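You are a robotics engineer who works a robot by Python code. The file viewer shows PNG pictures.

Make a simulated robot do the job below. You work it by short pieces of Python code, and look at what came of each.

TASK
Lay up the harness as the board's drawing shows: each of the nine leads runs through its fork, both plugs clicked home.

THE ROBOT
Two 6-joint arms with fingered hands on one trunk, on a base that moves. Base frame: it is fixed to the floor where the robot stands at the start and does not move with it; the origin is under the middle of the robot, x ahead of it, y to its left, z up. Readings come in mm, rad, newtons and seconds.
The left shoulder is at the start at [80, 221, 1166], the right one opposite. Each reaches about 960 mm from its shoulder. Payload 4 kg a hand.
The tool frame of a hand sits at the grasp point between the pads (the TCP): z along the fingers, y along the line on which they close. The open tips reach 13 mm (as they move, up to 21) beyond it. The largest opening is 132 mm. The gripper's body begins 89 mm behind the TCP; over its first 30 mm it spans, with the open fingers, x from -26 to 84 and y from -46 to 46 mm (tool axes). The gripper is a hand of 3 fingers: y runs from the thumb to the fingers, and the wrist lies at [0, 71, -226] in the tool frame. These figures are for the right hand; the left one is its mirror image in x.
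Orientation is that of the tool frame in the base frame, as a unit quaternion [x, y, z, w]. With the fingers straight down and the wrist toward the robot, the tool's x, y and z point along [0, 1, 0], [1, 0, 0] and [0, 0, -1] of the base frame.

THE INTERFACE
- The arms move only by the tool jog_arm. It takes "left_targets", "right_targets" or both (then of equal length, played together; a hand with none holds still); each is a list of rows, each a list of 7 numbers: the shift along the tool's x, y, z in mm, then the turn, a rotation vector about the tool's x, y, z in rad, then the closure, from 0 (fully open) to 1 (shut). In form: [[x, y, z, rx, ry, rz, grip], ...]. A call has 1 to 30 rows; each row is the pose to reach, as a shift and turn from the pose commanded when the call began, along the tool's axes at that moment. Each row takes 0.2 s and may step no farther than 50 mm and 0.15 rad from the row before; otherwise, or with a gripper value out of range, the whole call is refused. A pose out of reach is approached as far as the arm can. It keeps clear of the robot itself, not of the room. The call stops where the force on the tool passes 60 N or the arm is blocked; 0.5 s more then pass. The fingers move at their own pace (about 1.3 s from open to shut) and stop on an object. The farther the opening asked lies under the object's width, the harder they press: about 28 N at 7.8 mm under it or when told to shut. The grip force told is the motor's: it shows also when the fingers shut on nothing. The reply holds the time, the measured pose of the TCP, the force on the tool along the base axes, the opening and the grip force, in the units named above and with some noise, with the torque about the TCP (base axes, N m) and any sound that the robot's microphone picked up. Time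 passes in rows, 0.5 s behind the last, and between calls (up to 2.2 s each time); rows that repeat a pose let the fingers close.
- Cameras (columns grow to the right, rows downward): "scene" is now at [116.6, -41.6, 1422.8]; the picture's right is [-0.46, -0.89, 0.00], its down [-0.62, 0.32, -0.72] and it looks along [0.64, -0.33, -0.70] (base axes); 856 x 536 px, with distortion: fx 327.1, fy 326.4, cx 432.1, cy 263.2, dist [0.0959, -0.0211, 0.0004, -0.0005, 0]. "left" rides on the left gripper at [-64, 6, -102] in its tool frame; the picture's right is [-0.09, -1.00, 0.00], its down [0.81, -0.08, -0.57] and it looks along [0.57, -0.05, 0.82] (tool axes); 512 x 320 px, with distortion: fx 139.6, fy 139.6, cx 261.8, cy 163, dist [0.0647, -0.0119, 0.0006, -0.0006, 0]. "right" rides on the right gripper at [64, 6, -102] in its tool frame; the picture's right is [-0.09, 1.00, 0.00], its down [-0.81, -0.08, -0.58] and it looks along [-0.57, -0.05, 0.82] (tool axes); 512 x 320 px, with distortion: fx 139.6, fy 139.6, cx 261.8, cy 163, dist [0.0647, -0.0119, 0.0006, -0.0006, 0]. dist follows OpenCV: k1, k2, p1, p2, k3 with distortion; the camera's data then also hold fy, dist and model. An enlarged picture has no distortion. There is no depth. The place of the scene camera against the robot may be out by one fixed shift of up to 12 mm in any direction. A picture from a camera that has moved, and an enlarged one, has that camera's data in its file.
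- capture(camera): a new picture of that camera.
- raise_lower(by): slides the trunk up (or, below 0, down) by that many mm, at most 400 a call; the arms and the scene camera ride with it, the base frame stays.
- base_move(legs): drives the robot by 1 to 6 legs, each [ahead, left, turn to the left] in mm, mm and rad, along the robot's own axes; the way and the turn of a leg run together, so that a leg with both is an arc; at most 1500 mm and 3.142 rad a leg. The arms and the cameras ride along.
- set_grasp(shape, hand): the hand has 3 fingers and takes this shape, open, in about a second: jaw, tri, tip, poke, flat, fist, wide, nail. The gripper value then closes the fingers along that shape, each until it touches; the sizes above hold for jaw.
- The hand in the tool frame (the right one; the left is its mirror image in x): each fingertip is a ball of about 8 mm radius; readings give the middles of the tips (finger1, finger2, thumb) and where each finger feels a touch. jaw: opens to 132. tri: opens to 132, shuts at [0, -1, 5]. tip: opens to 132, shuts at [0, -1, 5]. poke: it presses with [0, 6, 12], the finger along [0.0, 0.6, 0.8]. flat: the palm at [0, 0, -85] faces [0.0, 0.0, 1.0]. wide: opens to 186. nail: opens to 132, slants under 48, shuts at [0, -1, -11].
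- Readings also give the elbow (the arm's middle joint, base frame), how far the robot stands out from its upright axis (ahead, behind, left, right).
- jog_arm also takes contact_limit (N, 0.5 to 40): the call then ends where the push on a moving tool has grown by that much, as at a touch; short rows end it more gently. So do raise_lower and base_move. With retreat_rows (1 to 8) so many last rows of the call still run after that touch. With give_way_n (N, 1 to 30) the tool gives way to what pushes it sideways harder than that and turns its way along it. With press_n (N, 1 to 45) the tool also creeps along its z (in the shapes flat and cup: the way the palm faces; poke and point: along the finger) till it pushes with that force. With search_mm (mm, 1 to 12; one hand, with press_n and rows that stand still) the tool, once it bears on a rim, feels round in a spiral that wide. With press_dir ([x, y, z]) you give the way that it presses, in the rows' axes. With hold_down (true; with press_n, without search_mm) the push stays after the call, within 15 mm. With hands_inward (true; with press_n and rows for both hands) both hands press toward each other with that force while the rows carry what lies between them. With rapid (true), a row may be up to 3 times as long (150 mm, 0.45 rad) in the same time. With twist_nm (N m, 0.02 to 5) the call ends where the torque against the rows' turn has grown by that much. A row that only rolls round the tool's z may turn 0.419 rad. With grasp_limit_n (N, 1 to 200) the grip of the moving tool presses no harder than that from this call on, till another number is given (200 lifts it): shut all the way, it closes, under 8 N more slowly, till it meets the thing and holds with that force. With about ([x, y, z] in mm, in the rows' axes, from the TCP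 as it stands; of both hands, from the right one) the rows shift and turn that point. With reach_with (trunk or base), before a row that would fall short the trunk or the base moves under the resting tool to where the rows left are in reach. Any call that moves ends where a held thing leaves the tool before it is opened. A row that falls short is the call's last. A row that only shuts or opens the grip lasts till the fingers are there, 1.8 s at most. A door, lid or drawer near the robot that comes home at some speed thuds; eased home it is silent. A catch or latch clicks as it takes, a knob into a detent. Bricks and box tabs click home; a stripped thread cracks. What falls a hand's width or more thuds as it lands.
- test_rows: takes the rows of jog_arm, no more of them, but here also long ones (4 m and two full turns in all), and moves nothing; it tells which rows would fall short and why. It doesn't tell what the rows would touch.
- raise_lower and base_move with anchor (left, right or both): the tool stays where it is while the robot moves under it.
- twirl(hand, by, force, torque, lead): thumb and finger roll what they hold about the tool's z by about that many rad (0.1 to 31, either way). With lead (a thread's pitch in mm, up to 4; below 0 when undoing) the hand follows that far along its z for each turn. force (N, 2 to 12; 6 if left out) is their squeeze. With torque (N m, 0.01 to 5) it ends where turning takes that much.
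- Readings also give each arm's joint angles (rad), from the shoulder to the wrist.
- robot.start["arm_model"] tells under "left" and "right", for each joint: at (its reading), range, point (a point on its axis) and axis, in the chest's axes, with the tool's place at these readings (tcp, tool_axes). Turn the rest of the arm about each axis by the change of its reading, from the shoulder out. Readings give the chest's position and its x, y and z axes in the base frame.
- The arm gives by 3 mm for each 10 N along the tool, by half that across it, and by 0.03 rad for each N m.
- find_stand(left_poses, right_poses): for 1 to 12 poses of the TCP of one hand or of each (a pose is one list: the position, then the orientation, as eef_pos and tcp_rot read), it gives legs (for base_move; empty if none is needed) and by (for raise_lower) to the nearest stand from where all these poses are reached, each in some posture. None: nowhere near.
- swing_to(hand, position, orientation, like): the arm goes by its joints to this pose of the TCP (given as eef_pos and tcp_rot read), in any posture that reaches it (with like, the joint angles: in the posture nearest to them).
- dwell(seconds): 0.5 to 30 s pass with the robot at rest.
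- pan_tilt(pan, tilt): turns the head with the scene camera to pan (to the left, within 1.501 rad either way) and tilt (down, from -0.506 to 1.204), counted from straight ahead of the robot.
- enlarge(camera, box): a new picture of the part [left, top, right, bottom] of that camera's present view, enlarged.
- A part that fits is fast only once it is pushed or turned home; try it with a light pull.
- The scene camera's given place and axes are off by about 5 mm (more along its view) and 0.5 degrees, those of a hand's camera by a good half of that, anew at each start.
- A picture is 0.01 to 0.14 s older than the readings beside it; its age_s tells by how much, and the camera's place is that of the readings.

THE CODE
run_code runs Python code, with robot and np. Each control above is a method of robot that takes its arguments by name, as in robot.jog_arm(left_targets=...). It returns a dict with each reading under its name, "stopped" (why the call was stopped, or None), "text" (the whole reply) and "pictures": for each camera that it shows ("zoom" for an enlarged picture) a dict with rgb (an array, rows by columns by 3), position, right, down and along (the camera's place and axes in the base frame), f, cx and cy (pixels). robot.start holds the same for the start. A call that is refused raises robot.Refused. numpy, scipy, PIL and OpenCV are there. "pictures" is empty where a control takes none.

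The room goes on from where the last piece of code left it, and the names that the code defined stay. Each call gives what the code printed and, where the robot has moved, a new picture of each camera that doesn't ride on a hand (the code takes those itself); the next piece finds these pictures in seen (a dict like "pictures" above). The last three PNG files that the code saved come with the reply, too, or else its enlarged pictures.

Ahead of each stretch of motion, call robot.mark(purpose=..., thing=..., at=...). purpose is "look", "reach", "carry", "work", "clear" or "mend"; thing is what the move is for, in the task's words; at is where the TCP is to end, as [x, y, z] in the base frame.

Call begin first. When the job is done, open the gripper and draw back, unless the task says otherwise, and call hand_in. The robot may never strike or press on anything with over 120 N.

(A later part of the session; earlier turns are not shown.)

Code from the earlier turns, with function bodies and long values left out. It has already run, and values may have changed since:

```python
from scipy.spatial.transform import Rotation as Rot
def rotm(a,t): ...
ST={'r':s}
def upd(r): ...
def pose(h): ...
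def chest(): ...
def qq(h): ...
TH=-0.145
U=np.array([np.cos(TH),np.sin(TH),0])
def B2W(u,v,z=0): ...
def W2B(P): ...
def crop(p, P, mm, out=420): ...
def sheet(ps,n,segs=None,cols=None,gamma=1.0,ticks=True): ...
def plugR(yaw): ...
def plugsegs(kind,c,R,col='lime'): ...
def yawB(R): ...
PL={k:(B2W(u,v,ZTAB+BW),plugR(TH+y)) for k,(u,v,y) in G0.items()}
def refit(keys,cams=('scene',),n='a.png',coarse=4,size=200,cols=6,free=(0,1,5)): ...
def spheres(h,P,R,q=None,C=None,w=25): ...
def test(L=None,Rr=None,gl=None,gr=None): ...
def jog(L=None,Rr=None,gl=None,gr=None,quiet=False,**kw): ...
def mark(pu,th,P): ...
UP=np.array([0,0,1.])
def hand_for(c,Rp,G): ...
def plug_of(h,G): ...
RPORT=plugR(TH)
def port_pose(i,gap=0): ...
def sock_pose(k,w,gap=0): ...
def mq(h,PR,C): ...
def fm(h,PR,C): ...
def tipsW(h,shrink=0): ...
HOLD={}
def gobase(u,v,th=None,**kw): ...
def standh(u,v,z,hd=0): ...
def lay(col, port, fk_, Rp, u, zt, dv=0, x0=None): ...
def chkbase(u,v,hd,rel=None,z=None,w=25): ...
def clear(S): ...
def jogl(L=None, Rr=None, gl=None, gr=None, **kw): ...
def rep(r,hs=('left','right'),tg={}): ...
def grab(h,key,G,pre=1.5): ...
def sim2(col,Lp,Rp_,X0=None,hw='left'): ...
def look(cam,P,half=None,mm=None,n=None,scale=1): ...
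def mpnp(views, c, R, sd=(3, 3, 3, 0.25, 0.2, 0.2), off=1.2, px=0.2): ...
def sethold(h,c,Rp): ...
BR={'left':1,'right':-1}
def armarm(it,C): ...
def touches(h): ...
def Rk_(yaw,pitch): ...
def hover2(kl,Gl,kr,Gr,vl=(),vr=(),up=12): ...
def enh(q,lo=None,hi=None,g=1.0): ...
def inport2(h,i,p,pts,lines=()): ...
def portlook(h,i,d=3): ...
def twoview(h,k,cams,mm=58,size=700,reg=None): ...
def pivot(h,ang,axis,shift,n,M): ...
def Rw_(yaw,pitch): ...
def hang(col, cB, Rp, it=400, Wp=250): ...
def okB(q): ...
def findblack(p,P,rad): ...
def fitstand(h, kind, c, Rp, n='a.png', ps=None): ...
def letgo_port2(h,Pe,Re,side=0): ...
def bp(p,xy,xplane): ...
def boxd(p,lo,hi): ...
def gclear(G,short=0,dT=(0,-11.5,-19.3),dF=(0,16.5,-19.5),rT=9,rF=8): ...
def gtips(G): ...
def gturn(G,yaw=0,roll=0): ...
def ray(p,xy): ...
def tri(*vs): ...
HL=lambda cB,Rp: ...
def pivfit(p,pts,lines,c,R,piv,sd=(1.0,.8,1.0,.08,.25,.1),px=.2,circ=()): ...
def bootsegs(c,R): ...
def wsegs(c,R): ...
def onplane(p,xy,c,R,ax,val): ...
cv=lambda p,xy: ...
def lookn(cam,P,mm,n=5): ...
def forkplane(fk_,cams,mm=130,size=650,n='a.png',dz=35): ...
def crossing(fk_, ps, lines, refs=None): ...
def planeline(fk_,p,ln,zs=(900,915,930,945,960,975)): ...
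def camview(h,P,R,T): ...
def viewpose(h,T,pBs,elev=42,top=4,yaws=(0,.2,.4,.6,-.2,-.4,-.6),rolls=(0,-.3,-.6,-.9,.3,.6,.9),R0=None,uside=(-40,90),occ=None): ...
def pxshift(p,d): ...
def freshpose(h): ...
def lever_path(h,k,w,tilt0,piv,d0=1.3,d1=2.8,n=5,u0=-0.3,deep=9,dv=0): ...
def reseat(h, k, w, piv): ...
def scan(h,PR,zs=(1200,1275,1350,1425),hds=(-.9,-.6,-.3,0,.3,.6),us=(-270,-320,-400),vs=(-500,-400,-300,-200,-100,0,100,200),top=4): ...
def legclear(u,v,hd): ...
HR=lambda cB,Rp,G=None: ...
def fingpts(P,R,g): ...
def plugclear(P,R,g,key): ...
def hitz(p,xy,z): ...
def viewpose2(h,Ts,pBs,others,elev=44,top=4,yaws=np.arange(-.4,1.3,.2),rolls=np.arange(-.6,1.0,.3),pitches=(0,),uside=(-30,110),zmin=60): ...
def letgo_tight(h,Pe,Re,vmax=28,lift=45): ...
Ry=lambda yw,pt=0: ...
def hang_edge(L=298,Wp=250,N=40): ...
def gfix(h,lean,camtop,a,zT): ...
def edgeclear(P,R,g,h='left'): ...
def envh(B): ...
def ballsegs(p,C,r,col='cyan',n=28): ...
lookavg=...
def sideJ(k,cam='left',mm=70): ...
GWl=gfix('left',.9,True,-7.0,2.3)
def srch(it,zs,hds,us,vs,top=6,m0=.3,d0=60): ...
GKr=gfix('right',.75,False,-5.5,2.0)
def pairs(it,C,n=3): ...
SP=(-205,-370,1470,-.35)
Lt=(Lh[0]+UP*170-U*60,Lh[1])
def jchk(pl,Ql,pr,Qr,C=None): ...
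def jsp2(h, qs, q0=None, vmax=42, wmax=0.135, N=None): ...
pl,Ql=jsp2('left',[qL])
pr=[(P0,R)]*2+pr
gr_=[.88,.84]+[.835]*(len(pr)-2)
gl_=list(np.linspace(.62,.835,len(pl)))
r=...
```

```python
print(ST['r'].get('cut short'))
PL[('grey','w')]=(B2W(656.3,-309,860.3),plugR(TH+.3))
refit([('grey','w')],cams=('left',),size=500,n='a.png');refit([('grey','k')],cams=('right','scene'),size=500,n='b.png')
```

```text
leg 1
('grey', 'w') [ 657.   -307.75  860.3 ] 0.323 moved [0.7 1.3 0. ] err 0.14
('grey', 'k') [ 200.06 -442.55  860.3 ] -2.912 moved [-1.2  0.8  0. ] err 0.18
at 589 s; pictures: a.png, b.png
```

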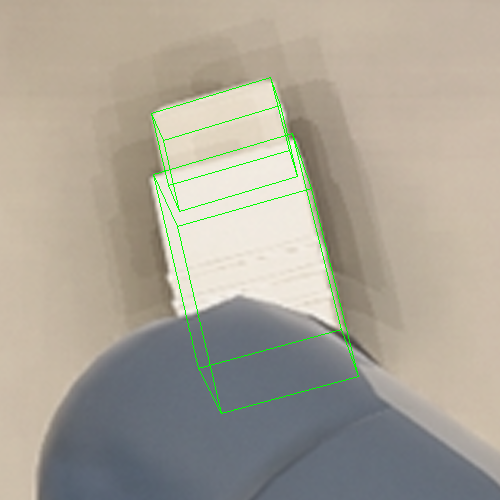

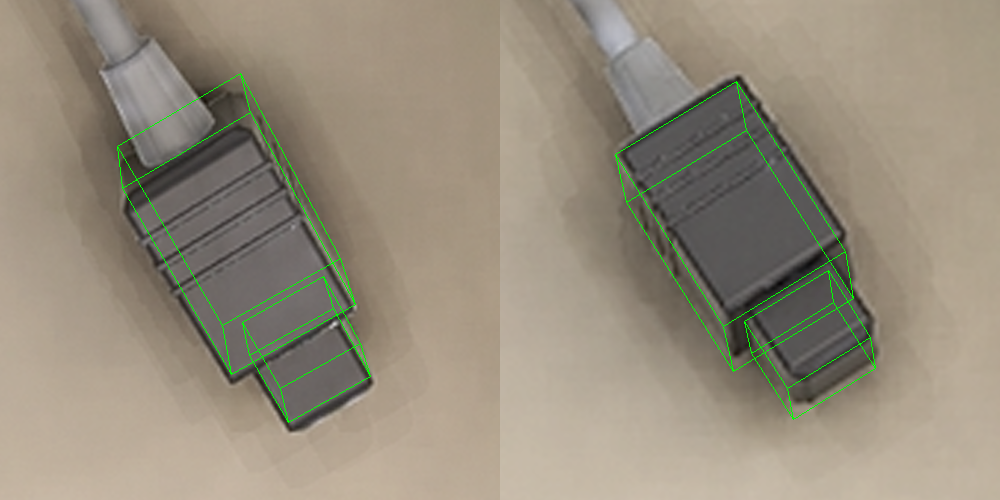

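```python
kw,kk=('grey','w'),('grey','k')
pl,pr,ok=hover2(kw,GWl,kk,GKr,up=14)
if ok:
    mark('reach','grey lead, both plugs',pl[-1][0]);r=jogl(pl,pr,.835,.835)
    refit([kw],cams=('left',),size=600,n='a.png',coarse=3);refit([kk],cams=('right',),size=600,n='b.png',coarse=3)
```

```text
(np.float64(24.19292370704046), 0.0055604132056203395) (np.float64(21.67630776770463), 0.13861631475563307)
left 8 rows; joint margin 0.39@7 jump 0.13 clear tips -6@7 fingers 10 body 39 cam 97 arm 163 q_end [ 0.1   0.59  0.    0.69  0.35 -0.55  1.24]
right 8 rows; joint margin 0.11@3 jump 0.23 clear tips -6@7 fingers 15 body 50 cam 33 arm 182 q_end [-0.62  0.63  0.    0.69  0.56 -1.7   2.2 ]
arm-arm 64@6
test: every row is in reach
t 591.4 stopped  []
  left [ 652.6 -312.8  880.3] F(uvz) [ 0.6  0.5 -0.1] w 21.4 g 0.0 miss [ 0.5  1.7 -2.1] 0.005
  right [ 203.6 -437.2  880.8] F(uvz) [-0.   0.7  0.4] w 20.6 g 0.0 miss [ 0.3 -0.4 -1.2] 0.006
('grey', 'w') [ 657.49 -307.86  860.3 ] 0.314 moved [ 0.5 -0.1  0. ] err 0.13
('grey', 'k') [ 195.2  -442.47  860.3 ] -2.935 moved [-4.9  0.1  0. ] err 0.12
at 591 s; pictures: scene, a.png, b.png
```

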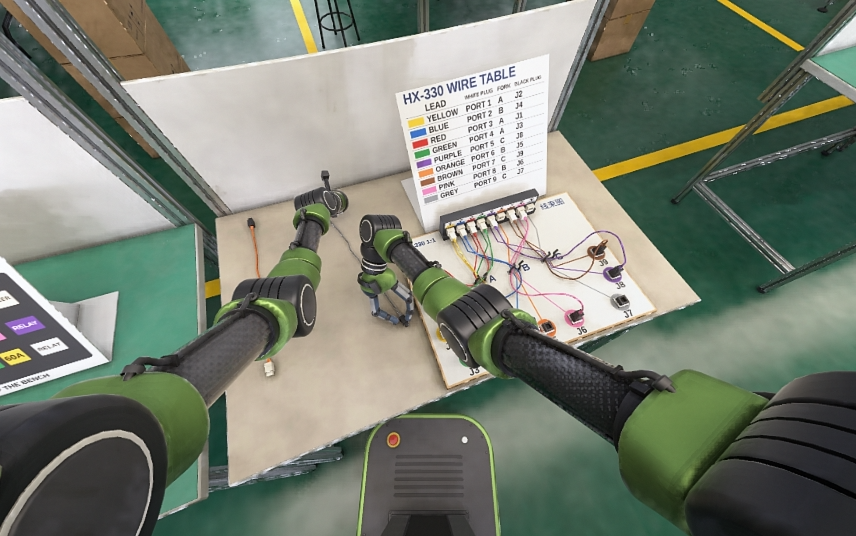

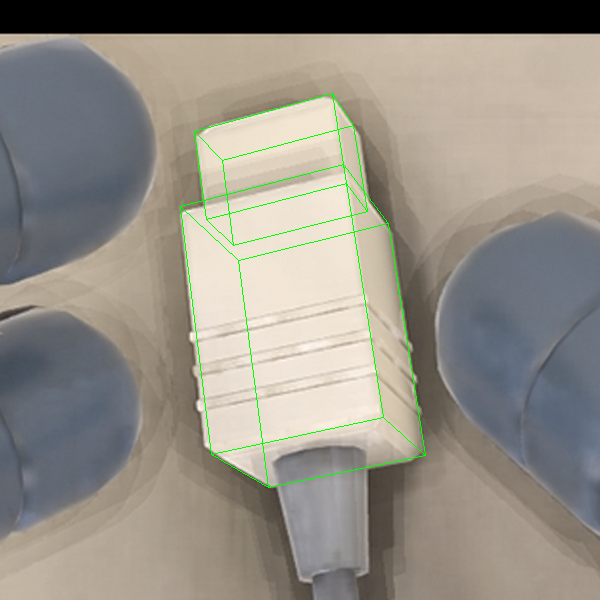

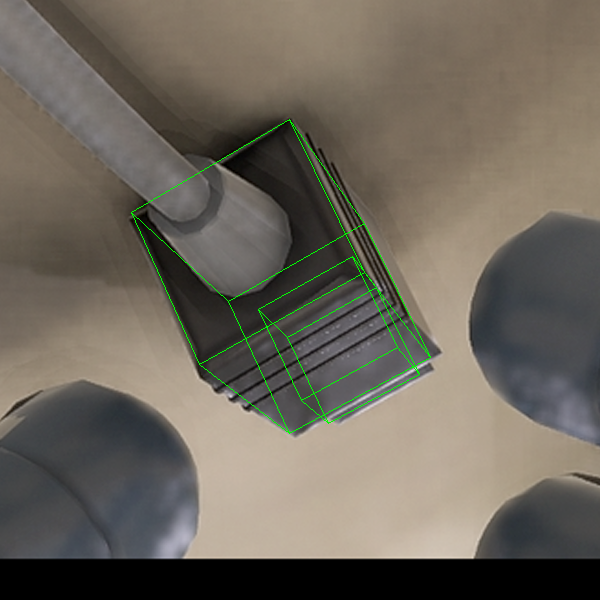

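```python
c,Rp=PL[kk];zs=crop(lookavg('scene',c,110,3),c,80,900);sg=plugsegs('k',c,Rp)
for t,r_ in tipsW('right'): sg+=ballsegs(zs,t,8)
sheet([enh(zs,g=.7)],'a.png',sg)
zr=crop(look('right',c,mm=70),c,44,900);sheet([enh(zr,g=.6)],'b.png')
print(Rp.T@(zr['position']-c),Rp.T@(zs['position']-c))
```

```text
[-117.5    16.93   57.31] [277.89 -92.62 825.45]
at 591 s; pictures: a.png, b.png
```

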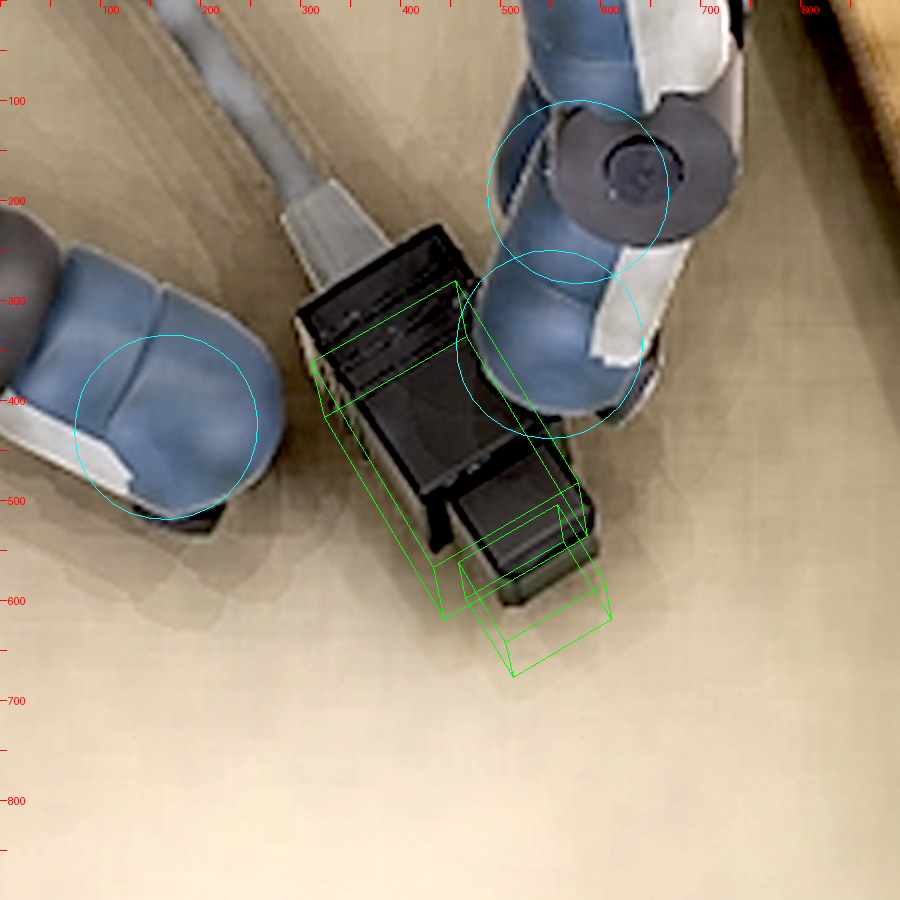

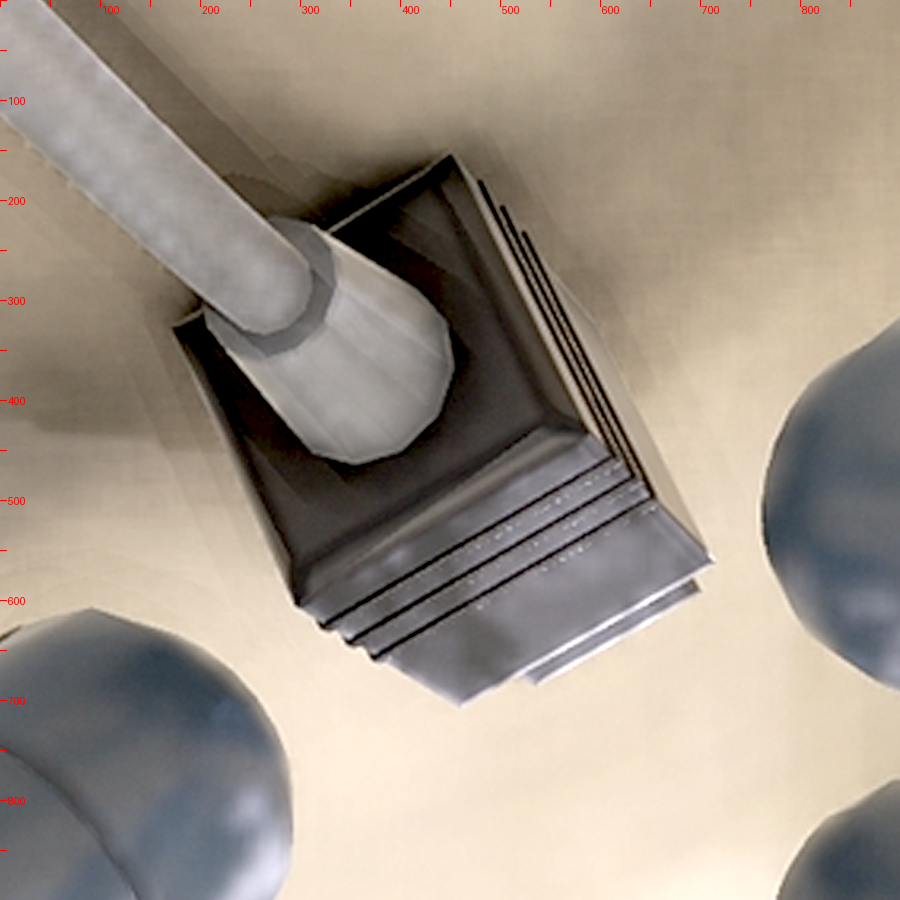

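```python
pts=[((-10,-7.25,-7.25),(172,327)),((-10,7.25,-7.25),(453,152)),((-10,-7.25,7.25),(294,605)),((-10,7.25,7.25),(588,432)),((11,-7.25,7.25),(461,706)),((11,7.25,7.25),(714,561)),((19.8,-5,5),(535,685)),((19.8,5,5),(701,590))]
c5,R5=mpnp([(zr,pts,[])],c-Rp[:,0]*4.3,Rp,sd=(1.5,3,3,.02,.02,.1));print(W2B(c5),yawB(R5))
sheet([enh(zr,g=.6),enh(zs,g=.7)],'a.png',plugsegs('k',c5,R5))
```

```text
pnp d [-1.3  1.   2.7] [-0.001, 0.015, 0.039] off [] sd [0.7  0.12 0.33 0.01 0.01 0.01] res [-0.  -0.1 -0.1  0.1  0.1 -0.1 -0.   0.   0.  -0.  -0.   0.1  0.1 -0.1 -0.1  0.1]
[ 200.85 -442.28  862.97] -2.895866904389567
at 591 s; pictures: a.png
```

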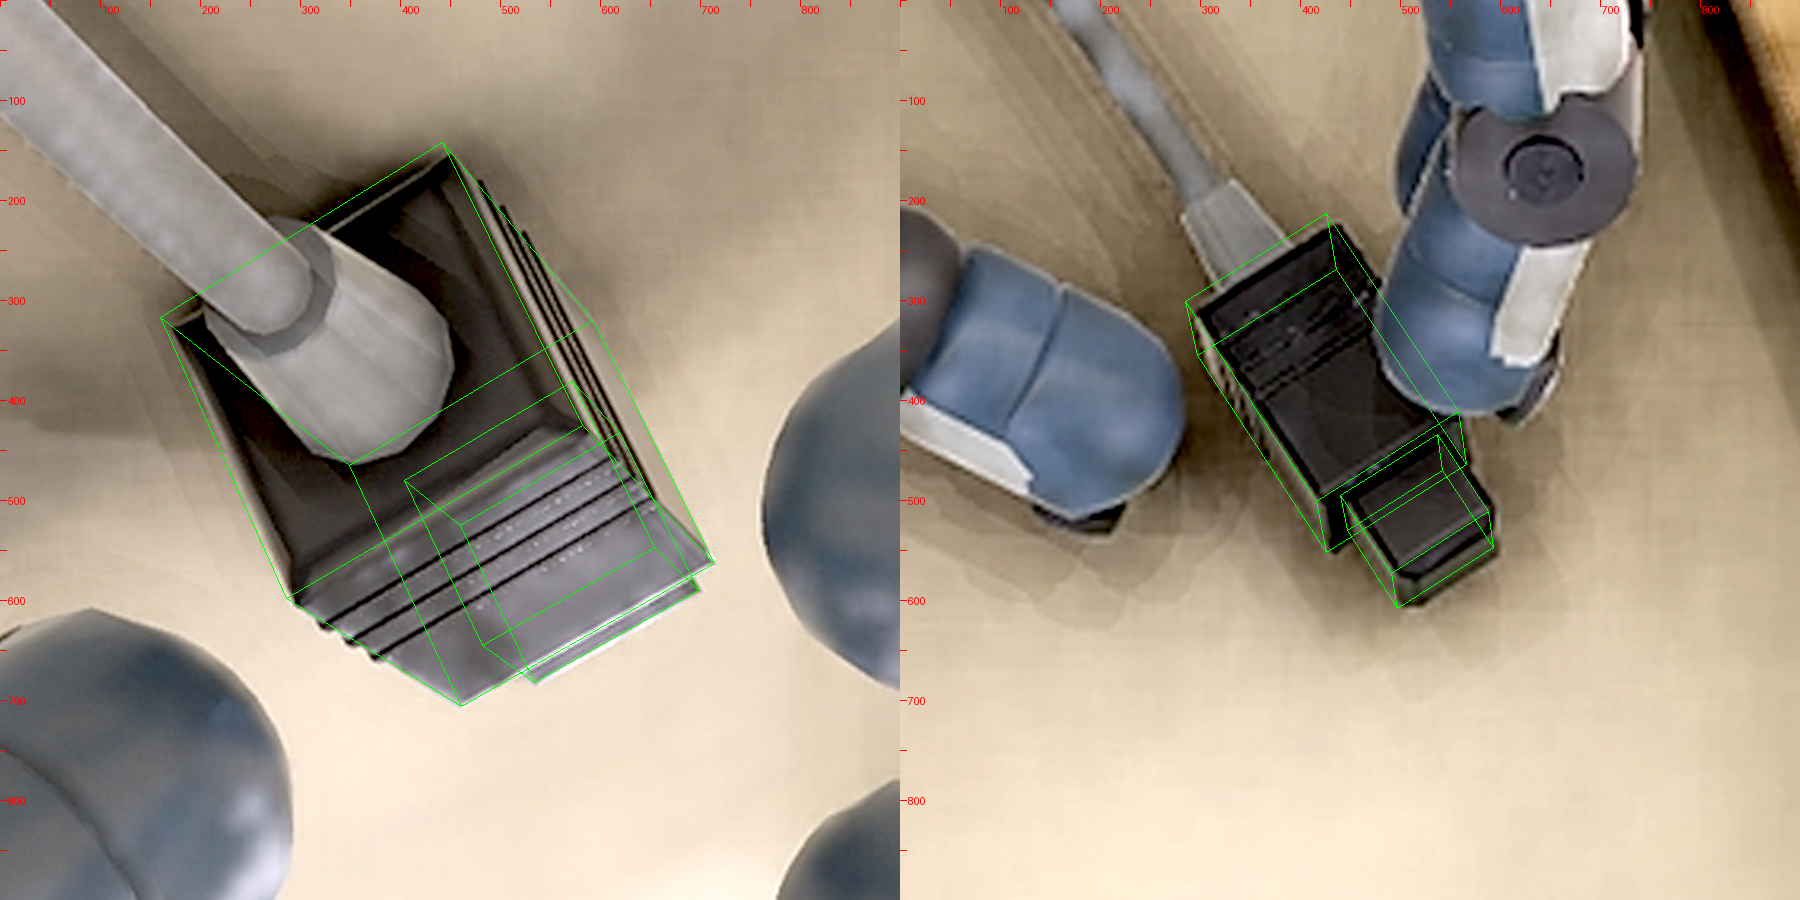

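```python
PL[kk]=(B2W(200.2,-442.3,860.3),plugR(TH-2.9))
mark('reach','grey lead, white plug',hand_for(*PL[kw],GWl)[0]);grab('left',kw,GWl);touches('left')
mark('reach','grey lead, black plug',hand_for(*PL[kk],GKr)[0]);grab('right',kk,GKr);touches('right')
c,Rp=plug_of('left',HOLD['left']);qw=crop(look('left',c,mm=80),c+Rp[:,0]*3,56,800);sheet([enh(qw,g=1.3)],'a.png',plugsegs('w',c,Rp))
c,Rp=plug_of('right',HOLD['right']);qk=crop(look('right',c,mm=80),c+Rp[:,0]*3,48,800);zs=crop(lookavg('scene',c,110,3),c,70,800);sg=plugsegs('k',c,Rp)
sheet([enh(qk,g=.6),enh(zs,g=.7)],'b.png',sg+sum([ballsegs(zs,t,8) for t,_ in tipsW('right')],[]))
```

```text
t 594.2 stopped stopped in row 12 (left hand): the force on the tool changed by as much as  ['left_touch: [-, -, [5.6, -19.0, 14.7]]']
  left [ 652.2 -314.9  871.7] F(uvz) [ 1.3 -0.3  0.7] w 18.5 g 0.1 miss [-0.3 -0.3  6.9] 0.003
touch at 3.3 over the planned grasp
t 597.0 stopped  ['left_touch: [-, [7.7, 10.6, 3.4], [1.7, -2.9, 1.5]]']
  left [ 652.4 -314.7  870.6] F(uvz) [ 0.4  0.3 -1.1] w 9.7 g 22.3 miss [0.2 0.1 1.4] 0.004
[[-0.2, -10.0, 18.4], [-7.2, 13.2, 4.2], [-7.5, -13.2, 5.9]]
left contacts on plug [[-6.8, 8.1, 6.9], [-7.4, -6.8, 7.1]]
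t 599.4 stopped stopped in row 10 (right hand): the force on the tool changed by as much as ['right_touch: [-, -, [5.2, -20.2, 15.3]]']
  right [ 203.4 -436.4  872.6] F(uvz) [-0.4 -1.   0.3] w 18.0 g 0.1 miss [0.1 0.1 8.5] 0.005
touch at 4.6 over the planned grasp
t 601.0 stopped  ['right_touch: [[8.8, 9.9, 3.8], -, [2.0, -2.7, 1.8]]']
  right [ 202.8 -436.2  872.1] F(uvz) [ 1.  -0.2 -0.3] w 12.1 g 21.9 miss [-0.6  0.2  2. ] 0.003
[[-4.0, 13.8, 6.1], [3.8, -10.1, 18.7], [-5.2, -13.6, 8.2]]
right contacts on plug [[-4.9, 7.6, 7.2], [-4.8, -6.8, 8.4]]
at 601 s; pictures: scene, a.png, b.png
```

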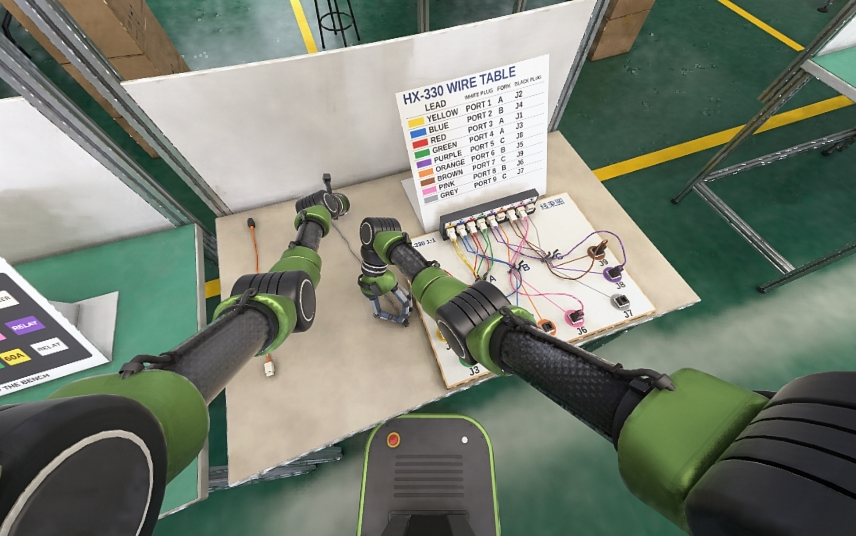

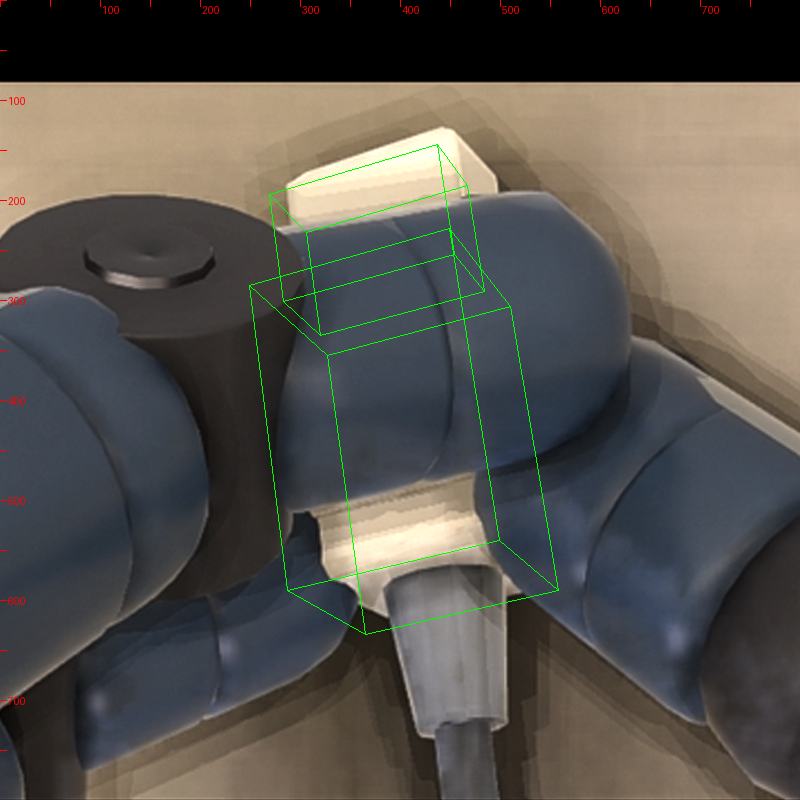

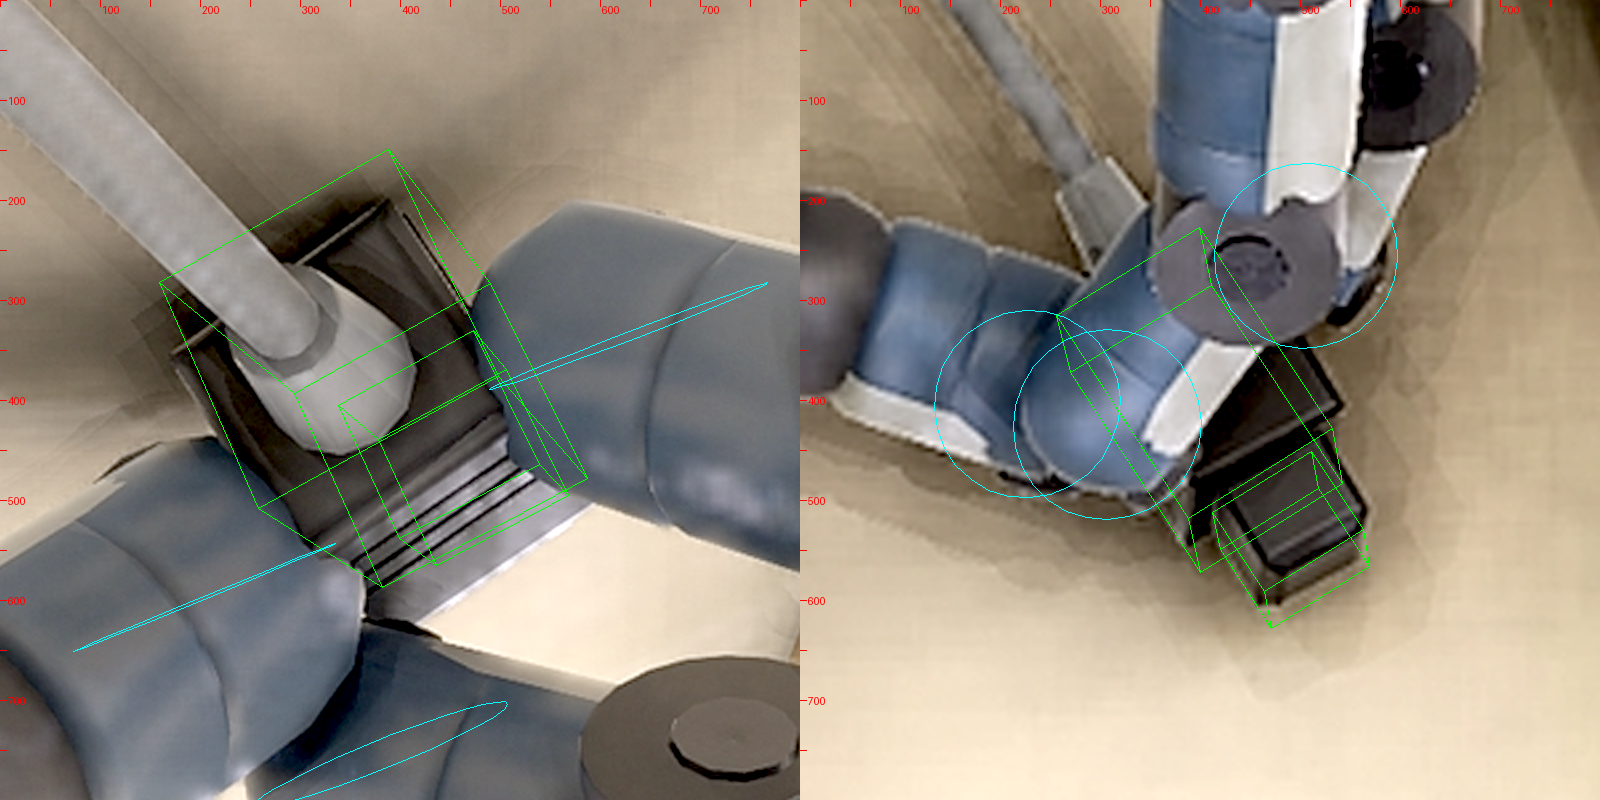

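```python
c,Rp=plug_of('left',HOLD['left']);qw=crop(lookavg('left',c,80,3),c+Rp[:,0]*2,52,1100);sheet([enh(qw,g=1.4)],'a.png')
c,Rp=plug_of('right',HOLD['right']);qk=crop(lookavg('right',c,70,3),c+Rp[:,0]*3+UP*3,36,1000);sheet([enh(qk,g=.55)],'b.png')
print(ST['r']['left_fingertips'],ST['r']['right_fingertips'])
```

```text
[[-12.0, -0.9, 0.2], [11.9, 14.1, 5.2], [-0.2, -8.9, 2.1]] [[11.4, 15.4, 5.7], [-11.4, 0.0, -0.2], [-0.4, -9.1, 1.1]]
at 601 s; pictures: a.png, b.png
```

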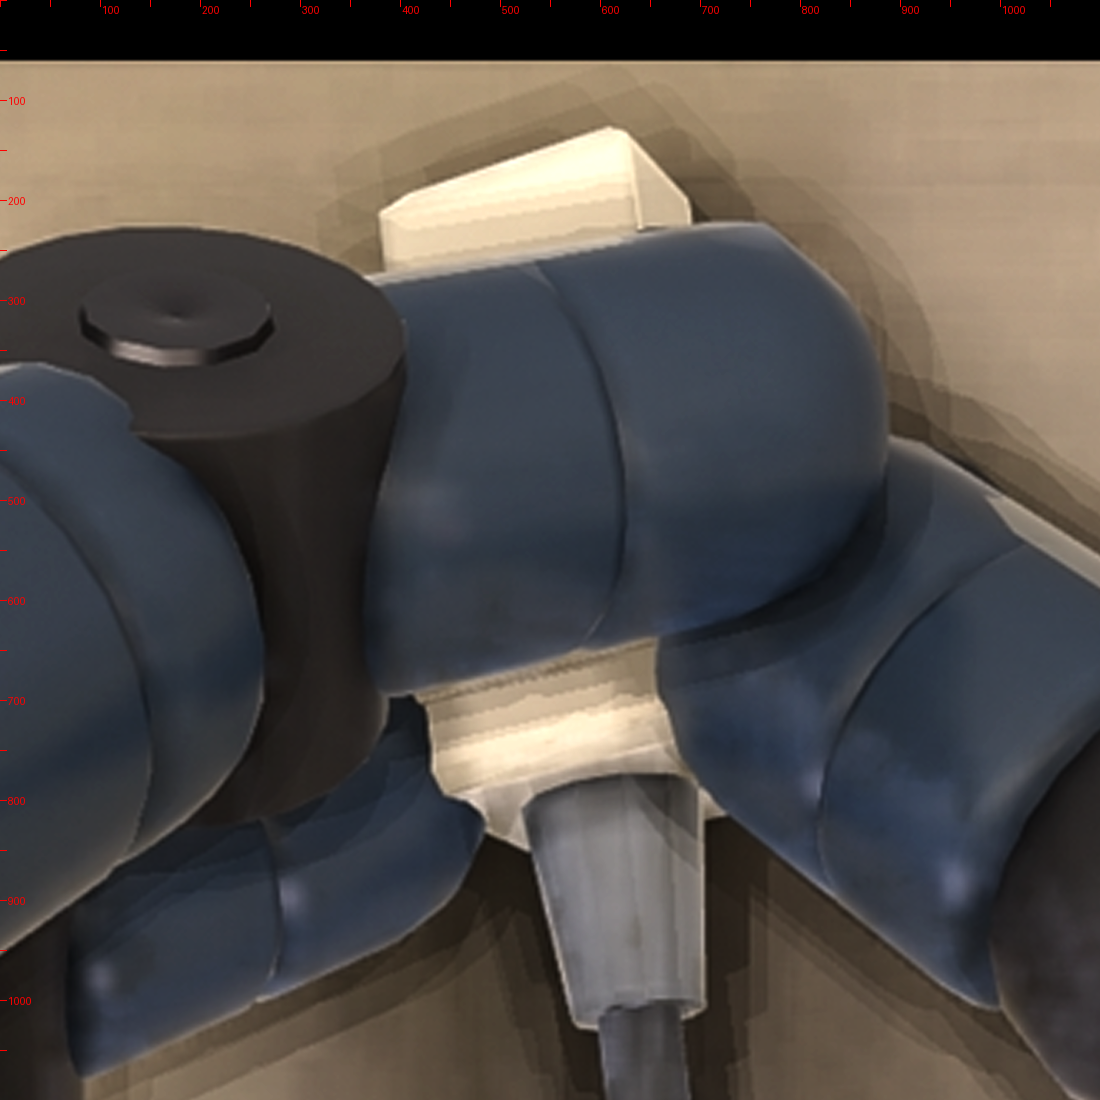

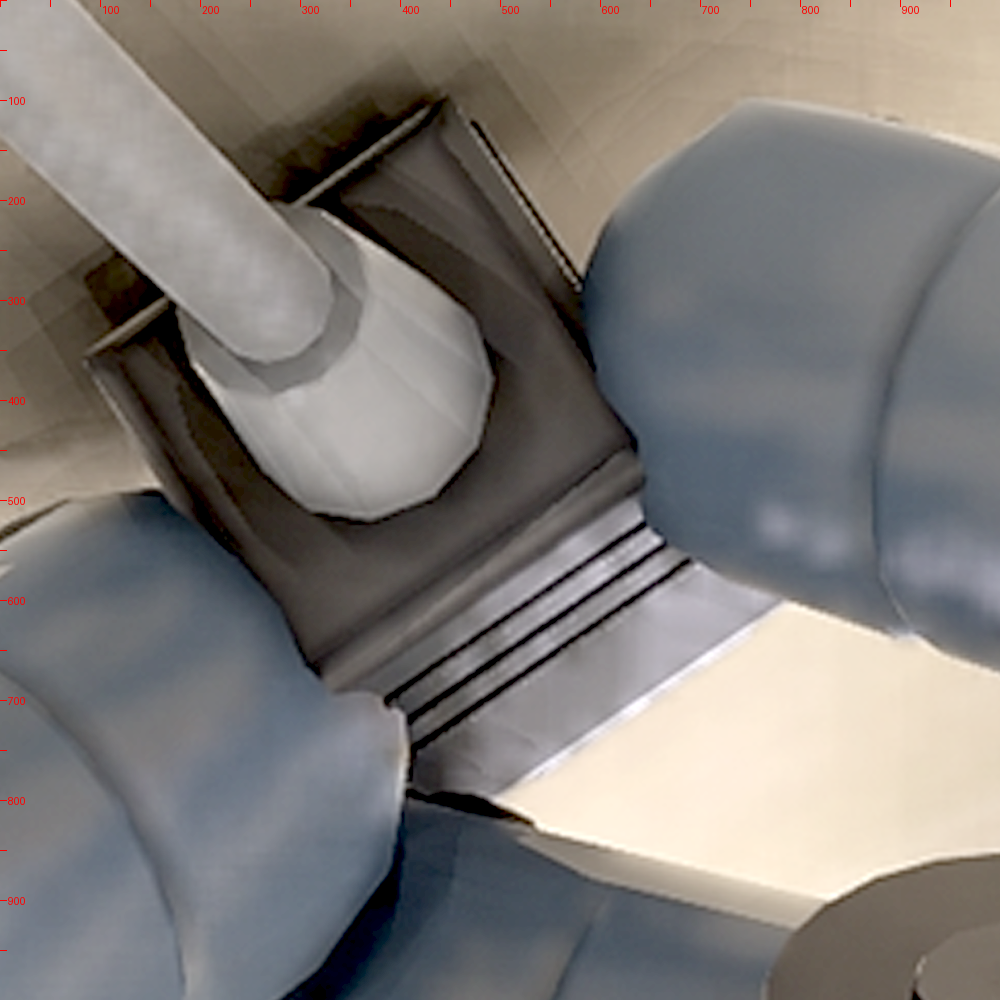

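```python
c,Rp=plug_of('right',HOLD['right'])
pts=[((-10,-7.25,-7.25),(85,357)),((-10,7.25,-7.25),(448,95))]
lines=[((-10,-7,7.25),(-10,7,7.25),[(352,688),(640,489)]),((11,-7,7.25),(11,7,7.25),[(500,797),(787,602)]),((-10,-7.25,-7),(-10,-7.25,7),[(160,490)]),((-10,7.25,-7),(-10,7.25,7),[(585,316)])]
c3,R3=pivfit(qk,pts,lines,c+UP*3,Rp,(-5,0,4),sd=(.8,1.,2.,.15,.1,.1));sethold('right',c3,R3);touches('right');print(W2B(c3),Rot.from_matrix(Rp.T@R3).as_rotvec())
sheet([enh(qk,g=.55)],'b.png',plugsegs('k',c3,R3))
c,Rp=plug_of('left',HOLD['left'])
pts=[((19.6,6.35,3.4),(380,212)),((19.6,-6.35,3.4),(630,133)),((-20.5,.1,0),(640,1012)),((-11,3.45,2.4),(523,803)),((-9.7,7.25,7.25),(432,757))]
lines=[((20,-6,3.4),(20,6,3.4),[(410,192),(608,126)]),((-11,-6.15,7.14),(-11,6.25,7.58),[(452,794),(668,742)])]
c4,R4=pivfit(qw,pts,lines,c+UP*2,Rp,(-7,0,3),sd=(1.2,1.,1.5,.15,.15,.1));sethold('left',c4,R4);touches('left');print(W2B(c4),Rot.from_matrix(Rp.T@R4).as_rotvec())
sheet([enh(qw,g=1.4)],'a.png',plugsegs('w',c4,R4))
```

```text
pivot shift [-1.2  0.2  0.5] turn [-0.108, 0.043, 0.005] sd [0.73 0.24 0.3  0.02 0.01 0.05] res [ 0.1  0.1 -0.   0.2  0.1  0.1  0.1 -0.   0.1  0. ]
tips [[-2.8, 13.7, 4.2], [4.4, -11.4, 14.5], [-4.1, -13.8, 3.3]]
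right contacts on plug [[-3.7, 7.4, 4.6], [-3.7, -7.0, 4.3]]
[ 201.43 -441.73  863.57] [-0.11  0.04  0.01]
pivot shift [-0.2 -1.8 -0.8] turn [0.035, -0.002, 0.001] sd [0.35 0.33 0.98 0.04 0.02 0.01] res [-0.1 -0.3  0.   0.1  0.2 -0.3  0.2  0.1 -1.1  0.6 -0.1  0.4 -0.3 -0. ]
tips [[0.4, -8.5, 17.3], [-7.0, 15.0, 2.5], [-6.8, -11.1, 5.0]]
left contacts on plug [[-7.3, 7.7, 3.3], [-6.3, -5.8, 4.6]]
[ 658.01 -309.6   861.6 ] [ 0.04 -0.    0.  ]
at 601 s; pictures: b.png, a.png
```

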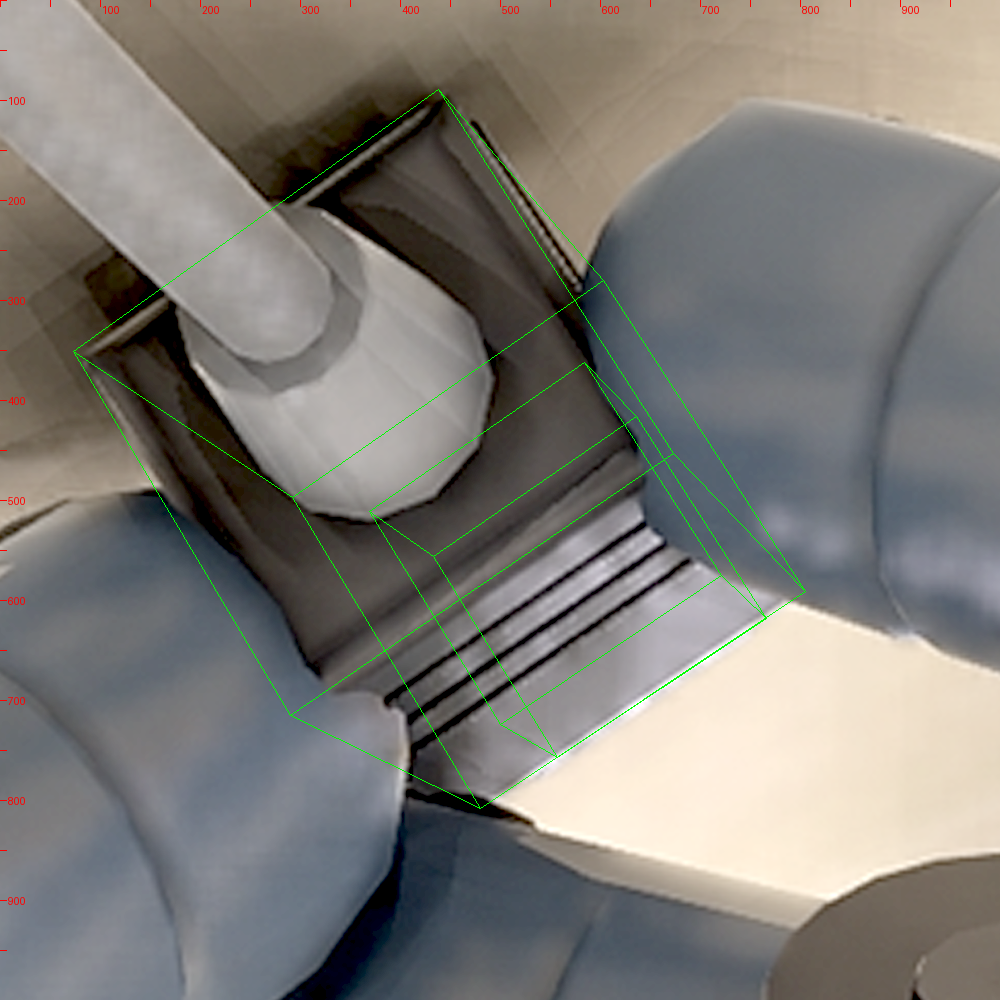

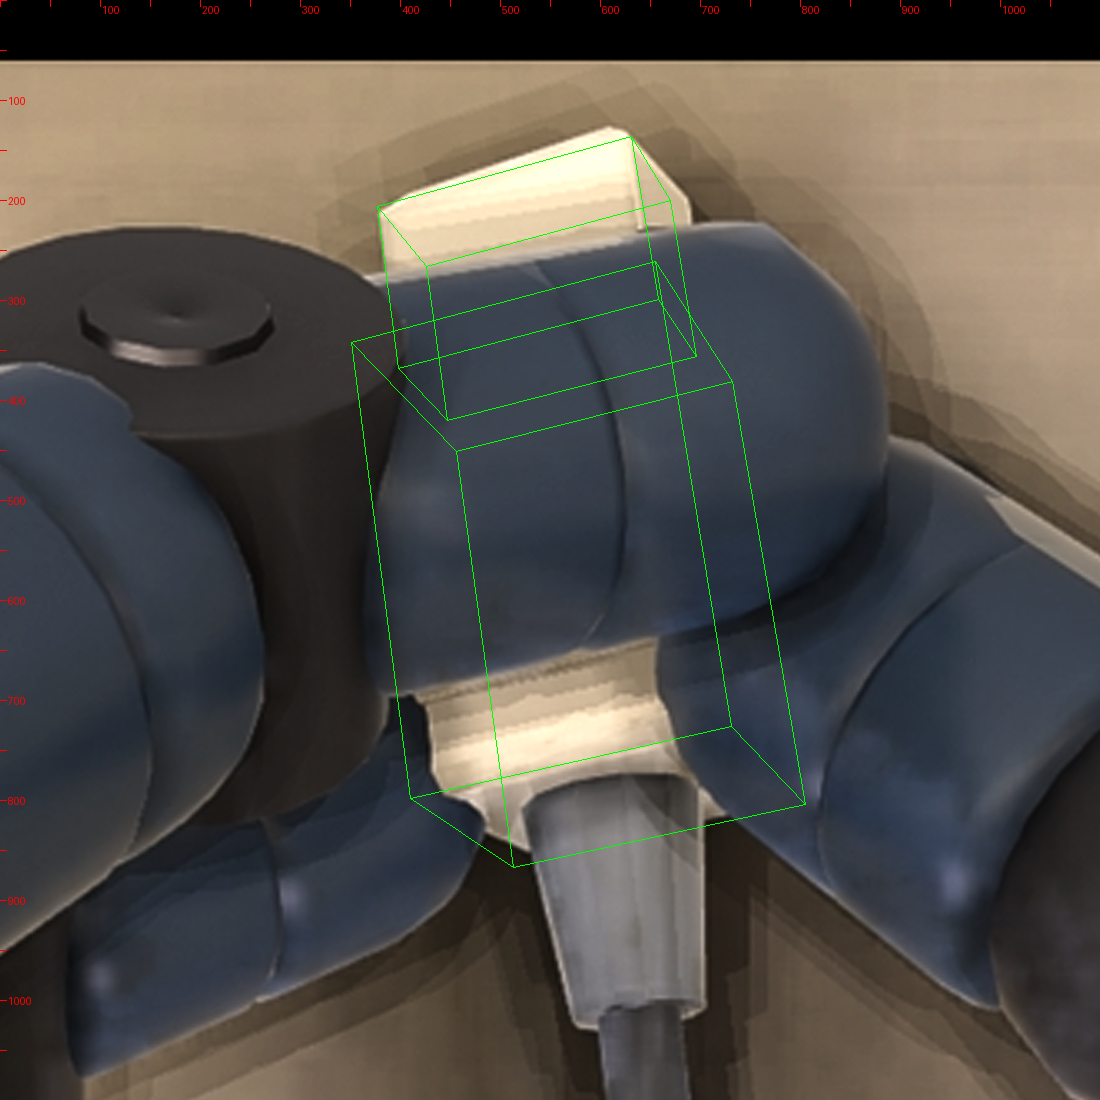

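```python
c4,R4=pivfit(qw,pts,lines,c+UP*2+Rp[:,1]*.3,Rp,(-7,0,3),sd=(1.2,.25,2.5,.15,.15,.1));sethold('left',c4,R4);touches('left');print(W2B(c4),Rot.from_matrix(Rp.T@R4).as_rotvec())
Lw=[hand_for(*port_pose(9,gap=g_),HOLD['left']) for g_ in(22,0)]
Rk=Rk_(-.15,.95);A1=lay('grey',9,'C',Rk,-5,950,-3);A2=lay('grey',9,'C',Rk,-25,885);print(W2B(A1[0]),A1[1:3],W2B(A2[0]))
Lc=HL((372,-902,1075),RPORT@rotm([0,1,0],-.15));Rc=HR((-62,-850,1085),Rk_(-.12,.55))
X,ten,zm=sim2('grey',Lc,Rc);print(ten,zm)
itb=[('left',Lw[1]),('right',hand_for(A1[0],Rk,HOLD['right'])),('left',Lw[0]),('right',hand_for(A2[0],Rk,HOLD['right'])),('right',hand_for(*sock_pose('J7',-U,0),HOLD['right'])),('left',Lc),('right',Rc)]
o=srch(itb,(1470,),(-1.05,-.95,-.85,-.75,-.65),(-300,-340,-380,-420,-460),range(-730,-500,35),top=8,m0=.25,d0=50)
```

```text
pivot shift [ 0.9 -1.1 -3.8] turn [0.0, -0.045, -0.015] sd [0.47 0.4  1.28 0.04 0.02 0.01] res [ 0.  -0.3 -0.2  0.2  0.  -0.7  0.2 -0.  -1.1  0.7 -0.1  0.4 -0.2  0.1]
tips [[0.2, -9.9, 19.7], [-8.2, 13.9, 6.1], [-7.5, -12.2, 7.7]]
left contacts on plug [[-8.3, 6.6, 6.6], [-7.1, -6.9, 7.4]]
[ 658.91 -308.46  858.9 ] [ 0.   -0.04 -0.02]
[  -5.   -833.54 1107.42] ((-3.0, 950.0, 13.0), 215) [ -25.   -800.91  998.98]
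1 1007
17
(0.16, -460, -555, 1470, -1.05, [0.56, 0.34, 0.6, 0.56, 0.48, 0.87, 0.05], 8)
(-0.01, -460, -590, 1470, -1.05, [0.62, 0.35, 0.65, 0.58, 0.6, 0.81, 0.06], -1)
(-0.1, -460, -625, 1470, -0.95, [0.63, 0.34, 0.66, 0.59, 0.72, 0.8, 0.05], -5)
(-0.15, -420, -695, 1470, -1.05, [0.59, 0.34, 0.53, 0.61, 0.69, 0.58, 0.05], -8)
(-0.17, -460, -625, 1470, -1.05, [0.67, 0.37, 0.69, 0.6, 0.69, 0.75, 0.08], -8)
(-0.25, -420, -730, 1470, -0.95, [0.59, 0.35, 0.53, 0.56, 0.61, 0.57, 0.06], -13)
(-0.25, -460, -660, 1470, -0.95, [0.68, 0.36, 0.7, 0.61, 0.7, 0.75, 0.07], -13)
(-0.3, -460, -660, 1470, -1.05, [0.71, 0.38, 0.68, 0.63, 0.7, 0.71, 0.1], -15)
at 601 s; pictures: none, as the robot has not moved
```

```python
c4,R4=pivfit(qw,pts,lines,c+UP*1.7,Rp,(-7,0,3),sd=(1.2,.6,.4,.15,.03,.1));sethold('left',c4,R4);touches('left');print(W2B(c4),Rot.from_matrix(Rp.T@R4).as_rotvec())
Lw=[hand_for(*port_pose(9,gap=g_),HOLD['left']) for g_ in(22,0)]
Rk=Rk_(-.15,1.0);A1=lay('grey',9,'C',Rk,-5,945,-3);A2=lay('grey',9,'C',Rk,-25,885);print(W2B(A1[0]),A1[1:3],W2B(A2[0]))
Lc=HL((395,-902,1078),RPORT@rotm([0,1,0],-.15));Rc=HR((-35,-850,1082),Rk_(-.12,.85))
X,ten,zm=sim2('grey',Lc,Rc);print(ten,zm)
itb=[('left',Lw[1]),('right',hand_for(A1[0],Rk,HOLD['right'])),('left',Lw[0]),('right',hand_for(A2[0],Rk,HOLD['right'])),('right',hand_for(*sock_pose('J7',-U,0),HOLD['right'])),('left',Lc),('right',Rc)]
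o=srch(itb,(1470,),(-1.05,-.95,-.85,-.75,-.65),(-300,-340,-380,-420,-460),range(-660,-420,35),top=8,m0=.22,d0=50)
for a in o[:3]:
    C=standh(*a[1:5]);print(armarm(itb[5:7],C),pairs(itb,C),clear(spheres('left',*Lc,mq('left',Lc,C),C)).round())
```

```text
pivot shift [-0.3 -1.9 -0.2] turn [0.031, 0.003, 0.001] sd [0.16 0.19 0.39 0.04 0.01 0.01] res [-0.1 -0.3  0.   0.1  0.2 -0.2  0.2  0.1 -1.2  0.6 -0.1  0.3 -0.3 -0. ]
tips [[0.4, -8.5, 16.9], [-6.9, 15.0, 2.2], [-6.7, -11.0, 4.6]]
left contacts on plug [[-7.2, 7.7, 3.0], [-6.2, -5.7, 4.2]]
[ 657.9  -309.73  861.93] [0.03 0.   0.  ]
[  -5.   -831.52 1099.12] ((-3.0, 945.0, 13.0), 168) [ -25.   -799.98  994.35]
-29 1016
105
(np.float64(0.76), -420, -485, 1470, -1.05, [0.41, 0.3, 0.46, 0.52, 0.43, 0.79, 0.17], 41)
(np.float64(0.7), -420, -520, 1470, -0.95, [0.43, 0.29, 0.48, 0.53, 0.72, 0.8, 0.15], 36)
(0.65, -420, -520, 1470, -1.05, [0.49, 0.31, 0.53, 0.54, 0.58, 0.83, 0.18], 33)
(np.float64(0.64), -420, -485, 1470, -0.95, [0.23, 0.27, 0.39, 0.5, 0.6, 0.75, 0.14], 36)
(np.float64(0.63), -380, -590, 1470, -0.95, [0.6, 0.28, 0.62, 0.55, 0.55, 0.71, 0.14], 35)
(np.float64(0.63), -340, -660, 1470, -0.85, [0.53, 0.27, 0.49, 0.48, 0.56, 0.57, 0.14], 35)
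(0.63, -420, -555, 1470, -0.85, [0.45, 0.29, 0.49, 0.55, 0.63, 0.81, 0.15], 31)
(0.62, -380, -590, 1470, -1.05, [0.63, 0.29, 0.59, 0.55, 0.64, 0.66, 0.15], 31)
59.95825586196841 [(41, 12, 3), (41, 12, 5), (52, 13, 3)] [ 141.  151.  237.  209.  249.  230.  246.  281.  304.  301.  290.  258.  266.  292.  300. 1292. 1202.]
55.04239504251916 [(36, 12, 3), (38, 12, 5), (49, 13, 3)] [ 141.  151.  237.  209.  249.  230.  246.  281.  304.  301.  290.  255.  264.  290.  300. 1291. 1200.]
49.6637231473498 [(33, 12, 3), (41, 12, 5), (47, 13, 3)] [ 141.  151.  237.  209.  249.  230.  246.  281.  304.  301.  290.  243.  255.  285.  297. 1286. 1191.]
at 601 s; pictures: none, as the robot has not moved
```

```python
o=srch(itb,(1500,1530,1560),(-1.05,-.95,-.85,-.75,-.65),(-260,-300,-340,-380),range(-700,-460,35),top=10,m0=.22,d0=60)
for a in o[:4]:
    C=standh(*a[1:5]);print(armarm(itb[5:7],C),pairs(itb,C),[fm(h_,PR,C) for h_,PR in itb[::2]],legclear(a[1],a[2],a[4]))
```

```text
358
(np.float64(1.14), -260, -560, 1560, -0.85, [0.35, 0.3, 0.37, 0.49, 0.35, 0.58, 0.25], 73)
(1.11, -260, -595, 1560, -0.85, [0.38, 0.28, 0.4, 0.48, 0.28, 0.5, 0.3], 67)
(np.float64(1.1), -260, -560, 1560, -0.95, [0.38, 0.35, 0.4, 0.53, 0.41, 0.52, 0.24], 72)
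(np.float64(1.09), -260, -560, 1560, -0.75, [0.31, 0.24, 0.34, 0.44, 0.29, 0.64, 0.26], 72)
(np.float64(1.08), -260, -560, 1560, -1.05, [0.39, 0.39, 0.41, 0.58, 0.48, 0.46, 0.24], 70)
(1.08, -260, -595, 1560, -0.95, [0.4, 0.33, 0.41, 0.52, 0.37, 0.44, 0.29], 65)
(1.02, -260, -595, 1560, -1.05, [0.41, 0.39, 0.41, 0.57, 0.48, 0.39, 0.28], 61)
(1.01, -300, -525, 1560, -0.95, [0.29, 0.38, 0.32, 0.65, 0.57, 0.66, 0.23], 61)
(1.01, -300, -525, 1560, -0.85, [0.23, 0.38, 0.27, 0.59, 0.5, 0.67, 0.23], 61)
(np.float64(1.01), -260, -595, 1560, -0.75, [0.35, 0.23, 0.37, 0.44, 0.22, 0.56, 0.26], 67)
101.32875723951591 [(73, 12, 5), (79, 13, 3), (80, 12, 3)] ['0.35 [-0.1, 0.3, 1.0, -0.2, -0.5, 2.1]', '0.37 [-0.2, 0.2, 1.1, -0.3, -0.5, 2.1]', '0.35 [-0.0, -0.0, 1.3, 1.2, -1.2, 0.6]', '0.25 [-0.5, -0.1, 2.2, 0.5, -1.8, 2.0]'] 365
94.0110218079341 [(67, 12, 5), (71, 12, 3), (73, 13, 3)] ['0.38 [-0.1, 0.2, 1.1, -0.1, -0.5, 2.0]', '0.40 [-0.1, 0.1, 1.2, -0.2, -0.5, 2.0]', '0.28 [-0.1, -0.1, 1.4, 1.3, -1.2, 0.6]', '0.30 [-0.6, -0.2, 2.2, 0.5, -1.7, 2.1]'] 350
98.80011008260442 [(72, 12, 5), (77, 12, 3), (77, 13, 3)] ['0.38 [-0.0, 0.2, 1.1, -0.2, -0.5, 2.0]', '0.40 [-0.1, 0.2, 1.2, -0.2, -0.5, 2.1]', '0.41 [-0.1, 0.0, 1.2, 1.3, -1.2, 0.6]', '0.24 [-0.6, -0.1, 2.2, 0.5, -1.8, 2.0]'] 342
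103.08763726023747 [(72, 12, 5), (81, 13, 3), (83, 12, 3)] ['0.31 [-0.3, 0.4, 0.9, -0.3, -0.5, 2.1]', '0.34 [-0.3, 0.3, 0.9, -0.3, -0.5, 2.2]', '0.29 [0.1, -0.1, 1.4, 1.2, -1.2, 0.6]', '0.26 [-0.4, -0.2, 2.3, 0.5, -1.7, 2.0]'] 360
at 601 s; pictures: none, as the robot has not moved
```

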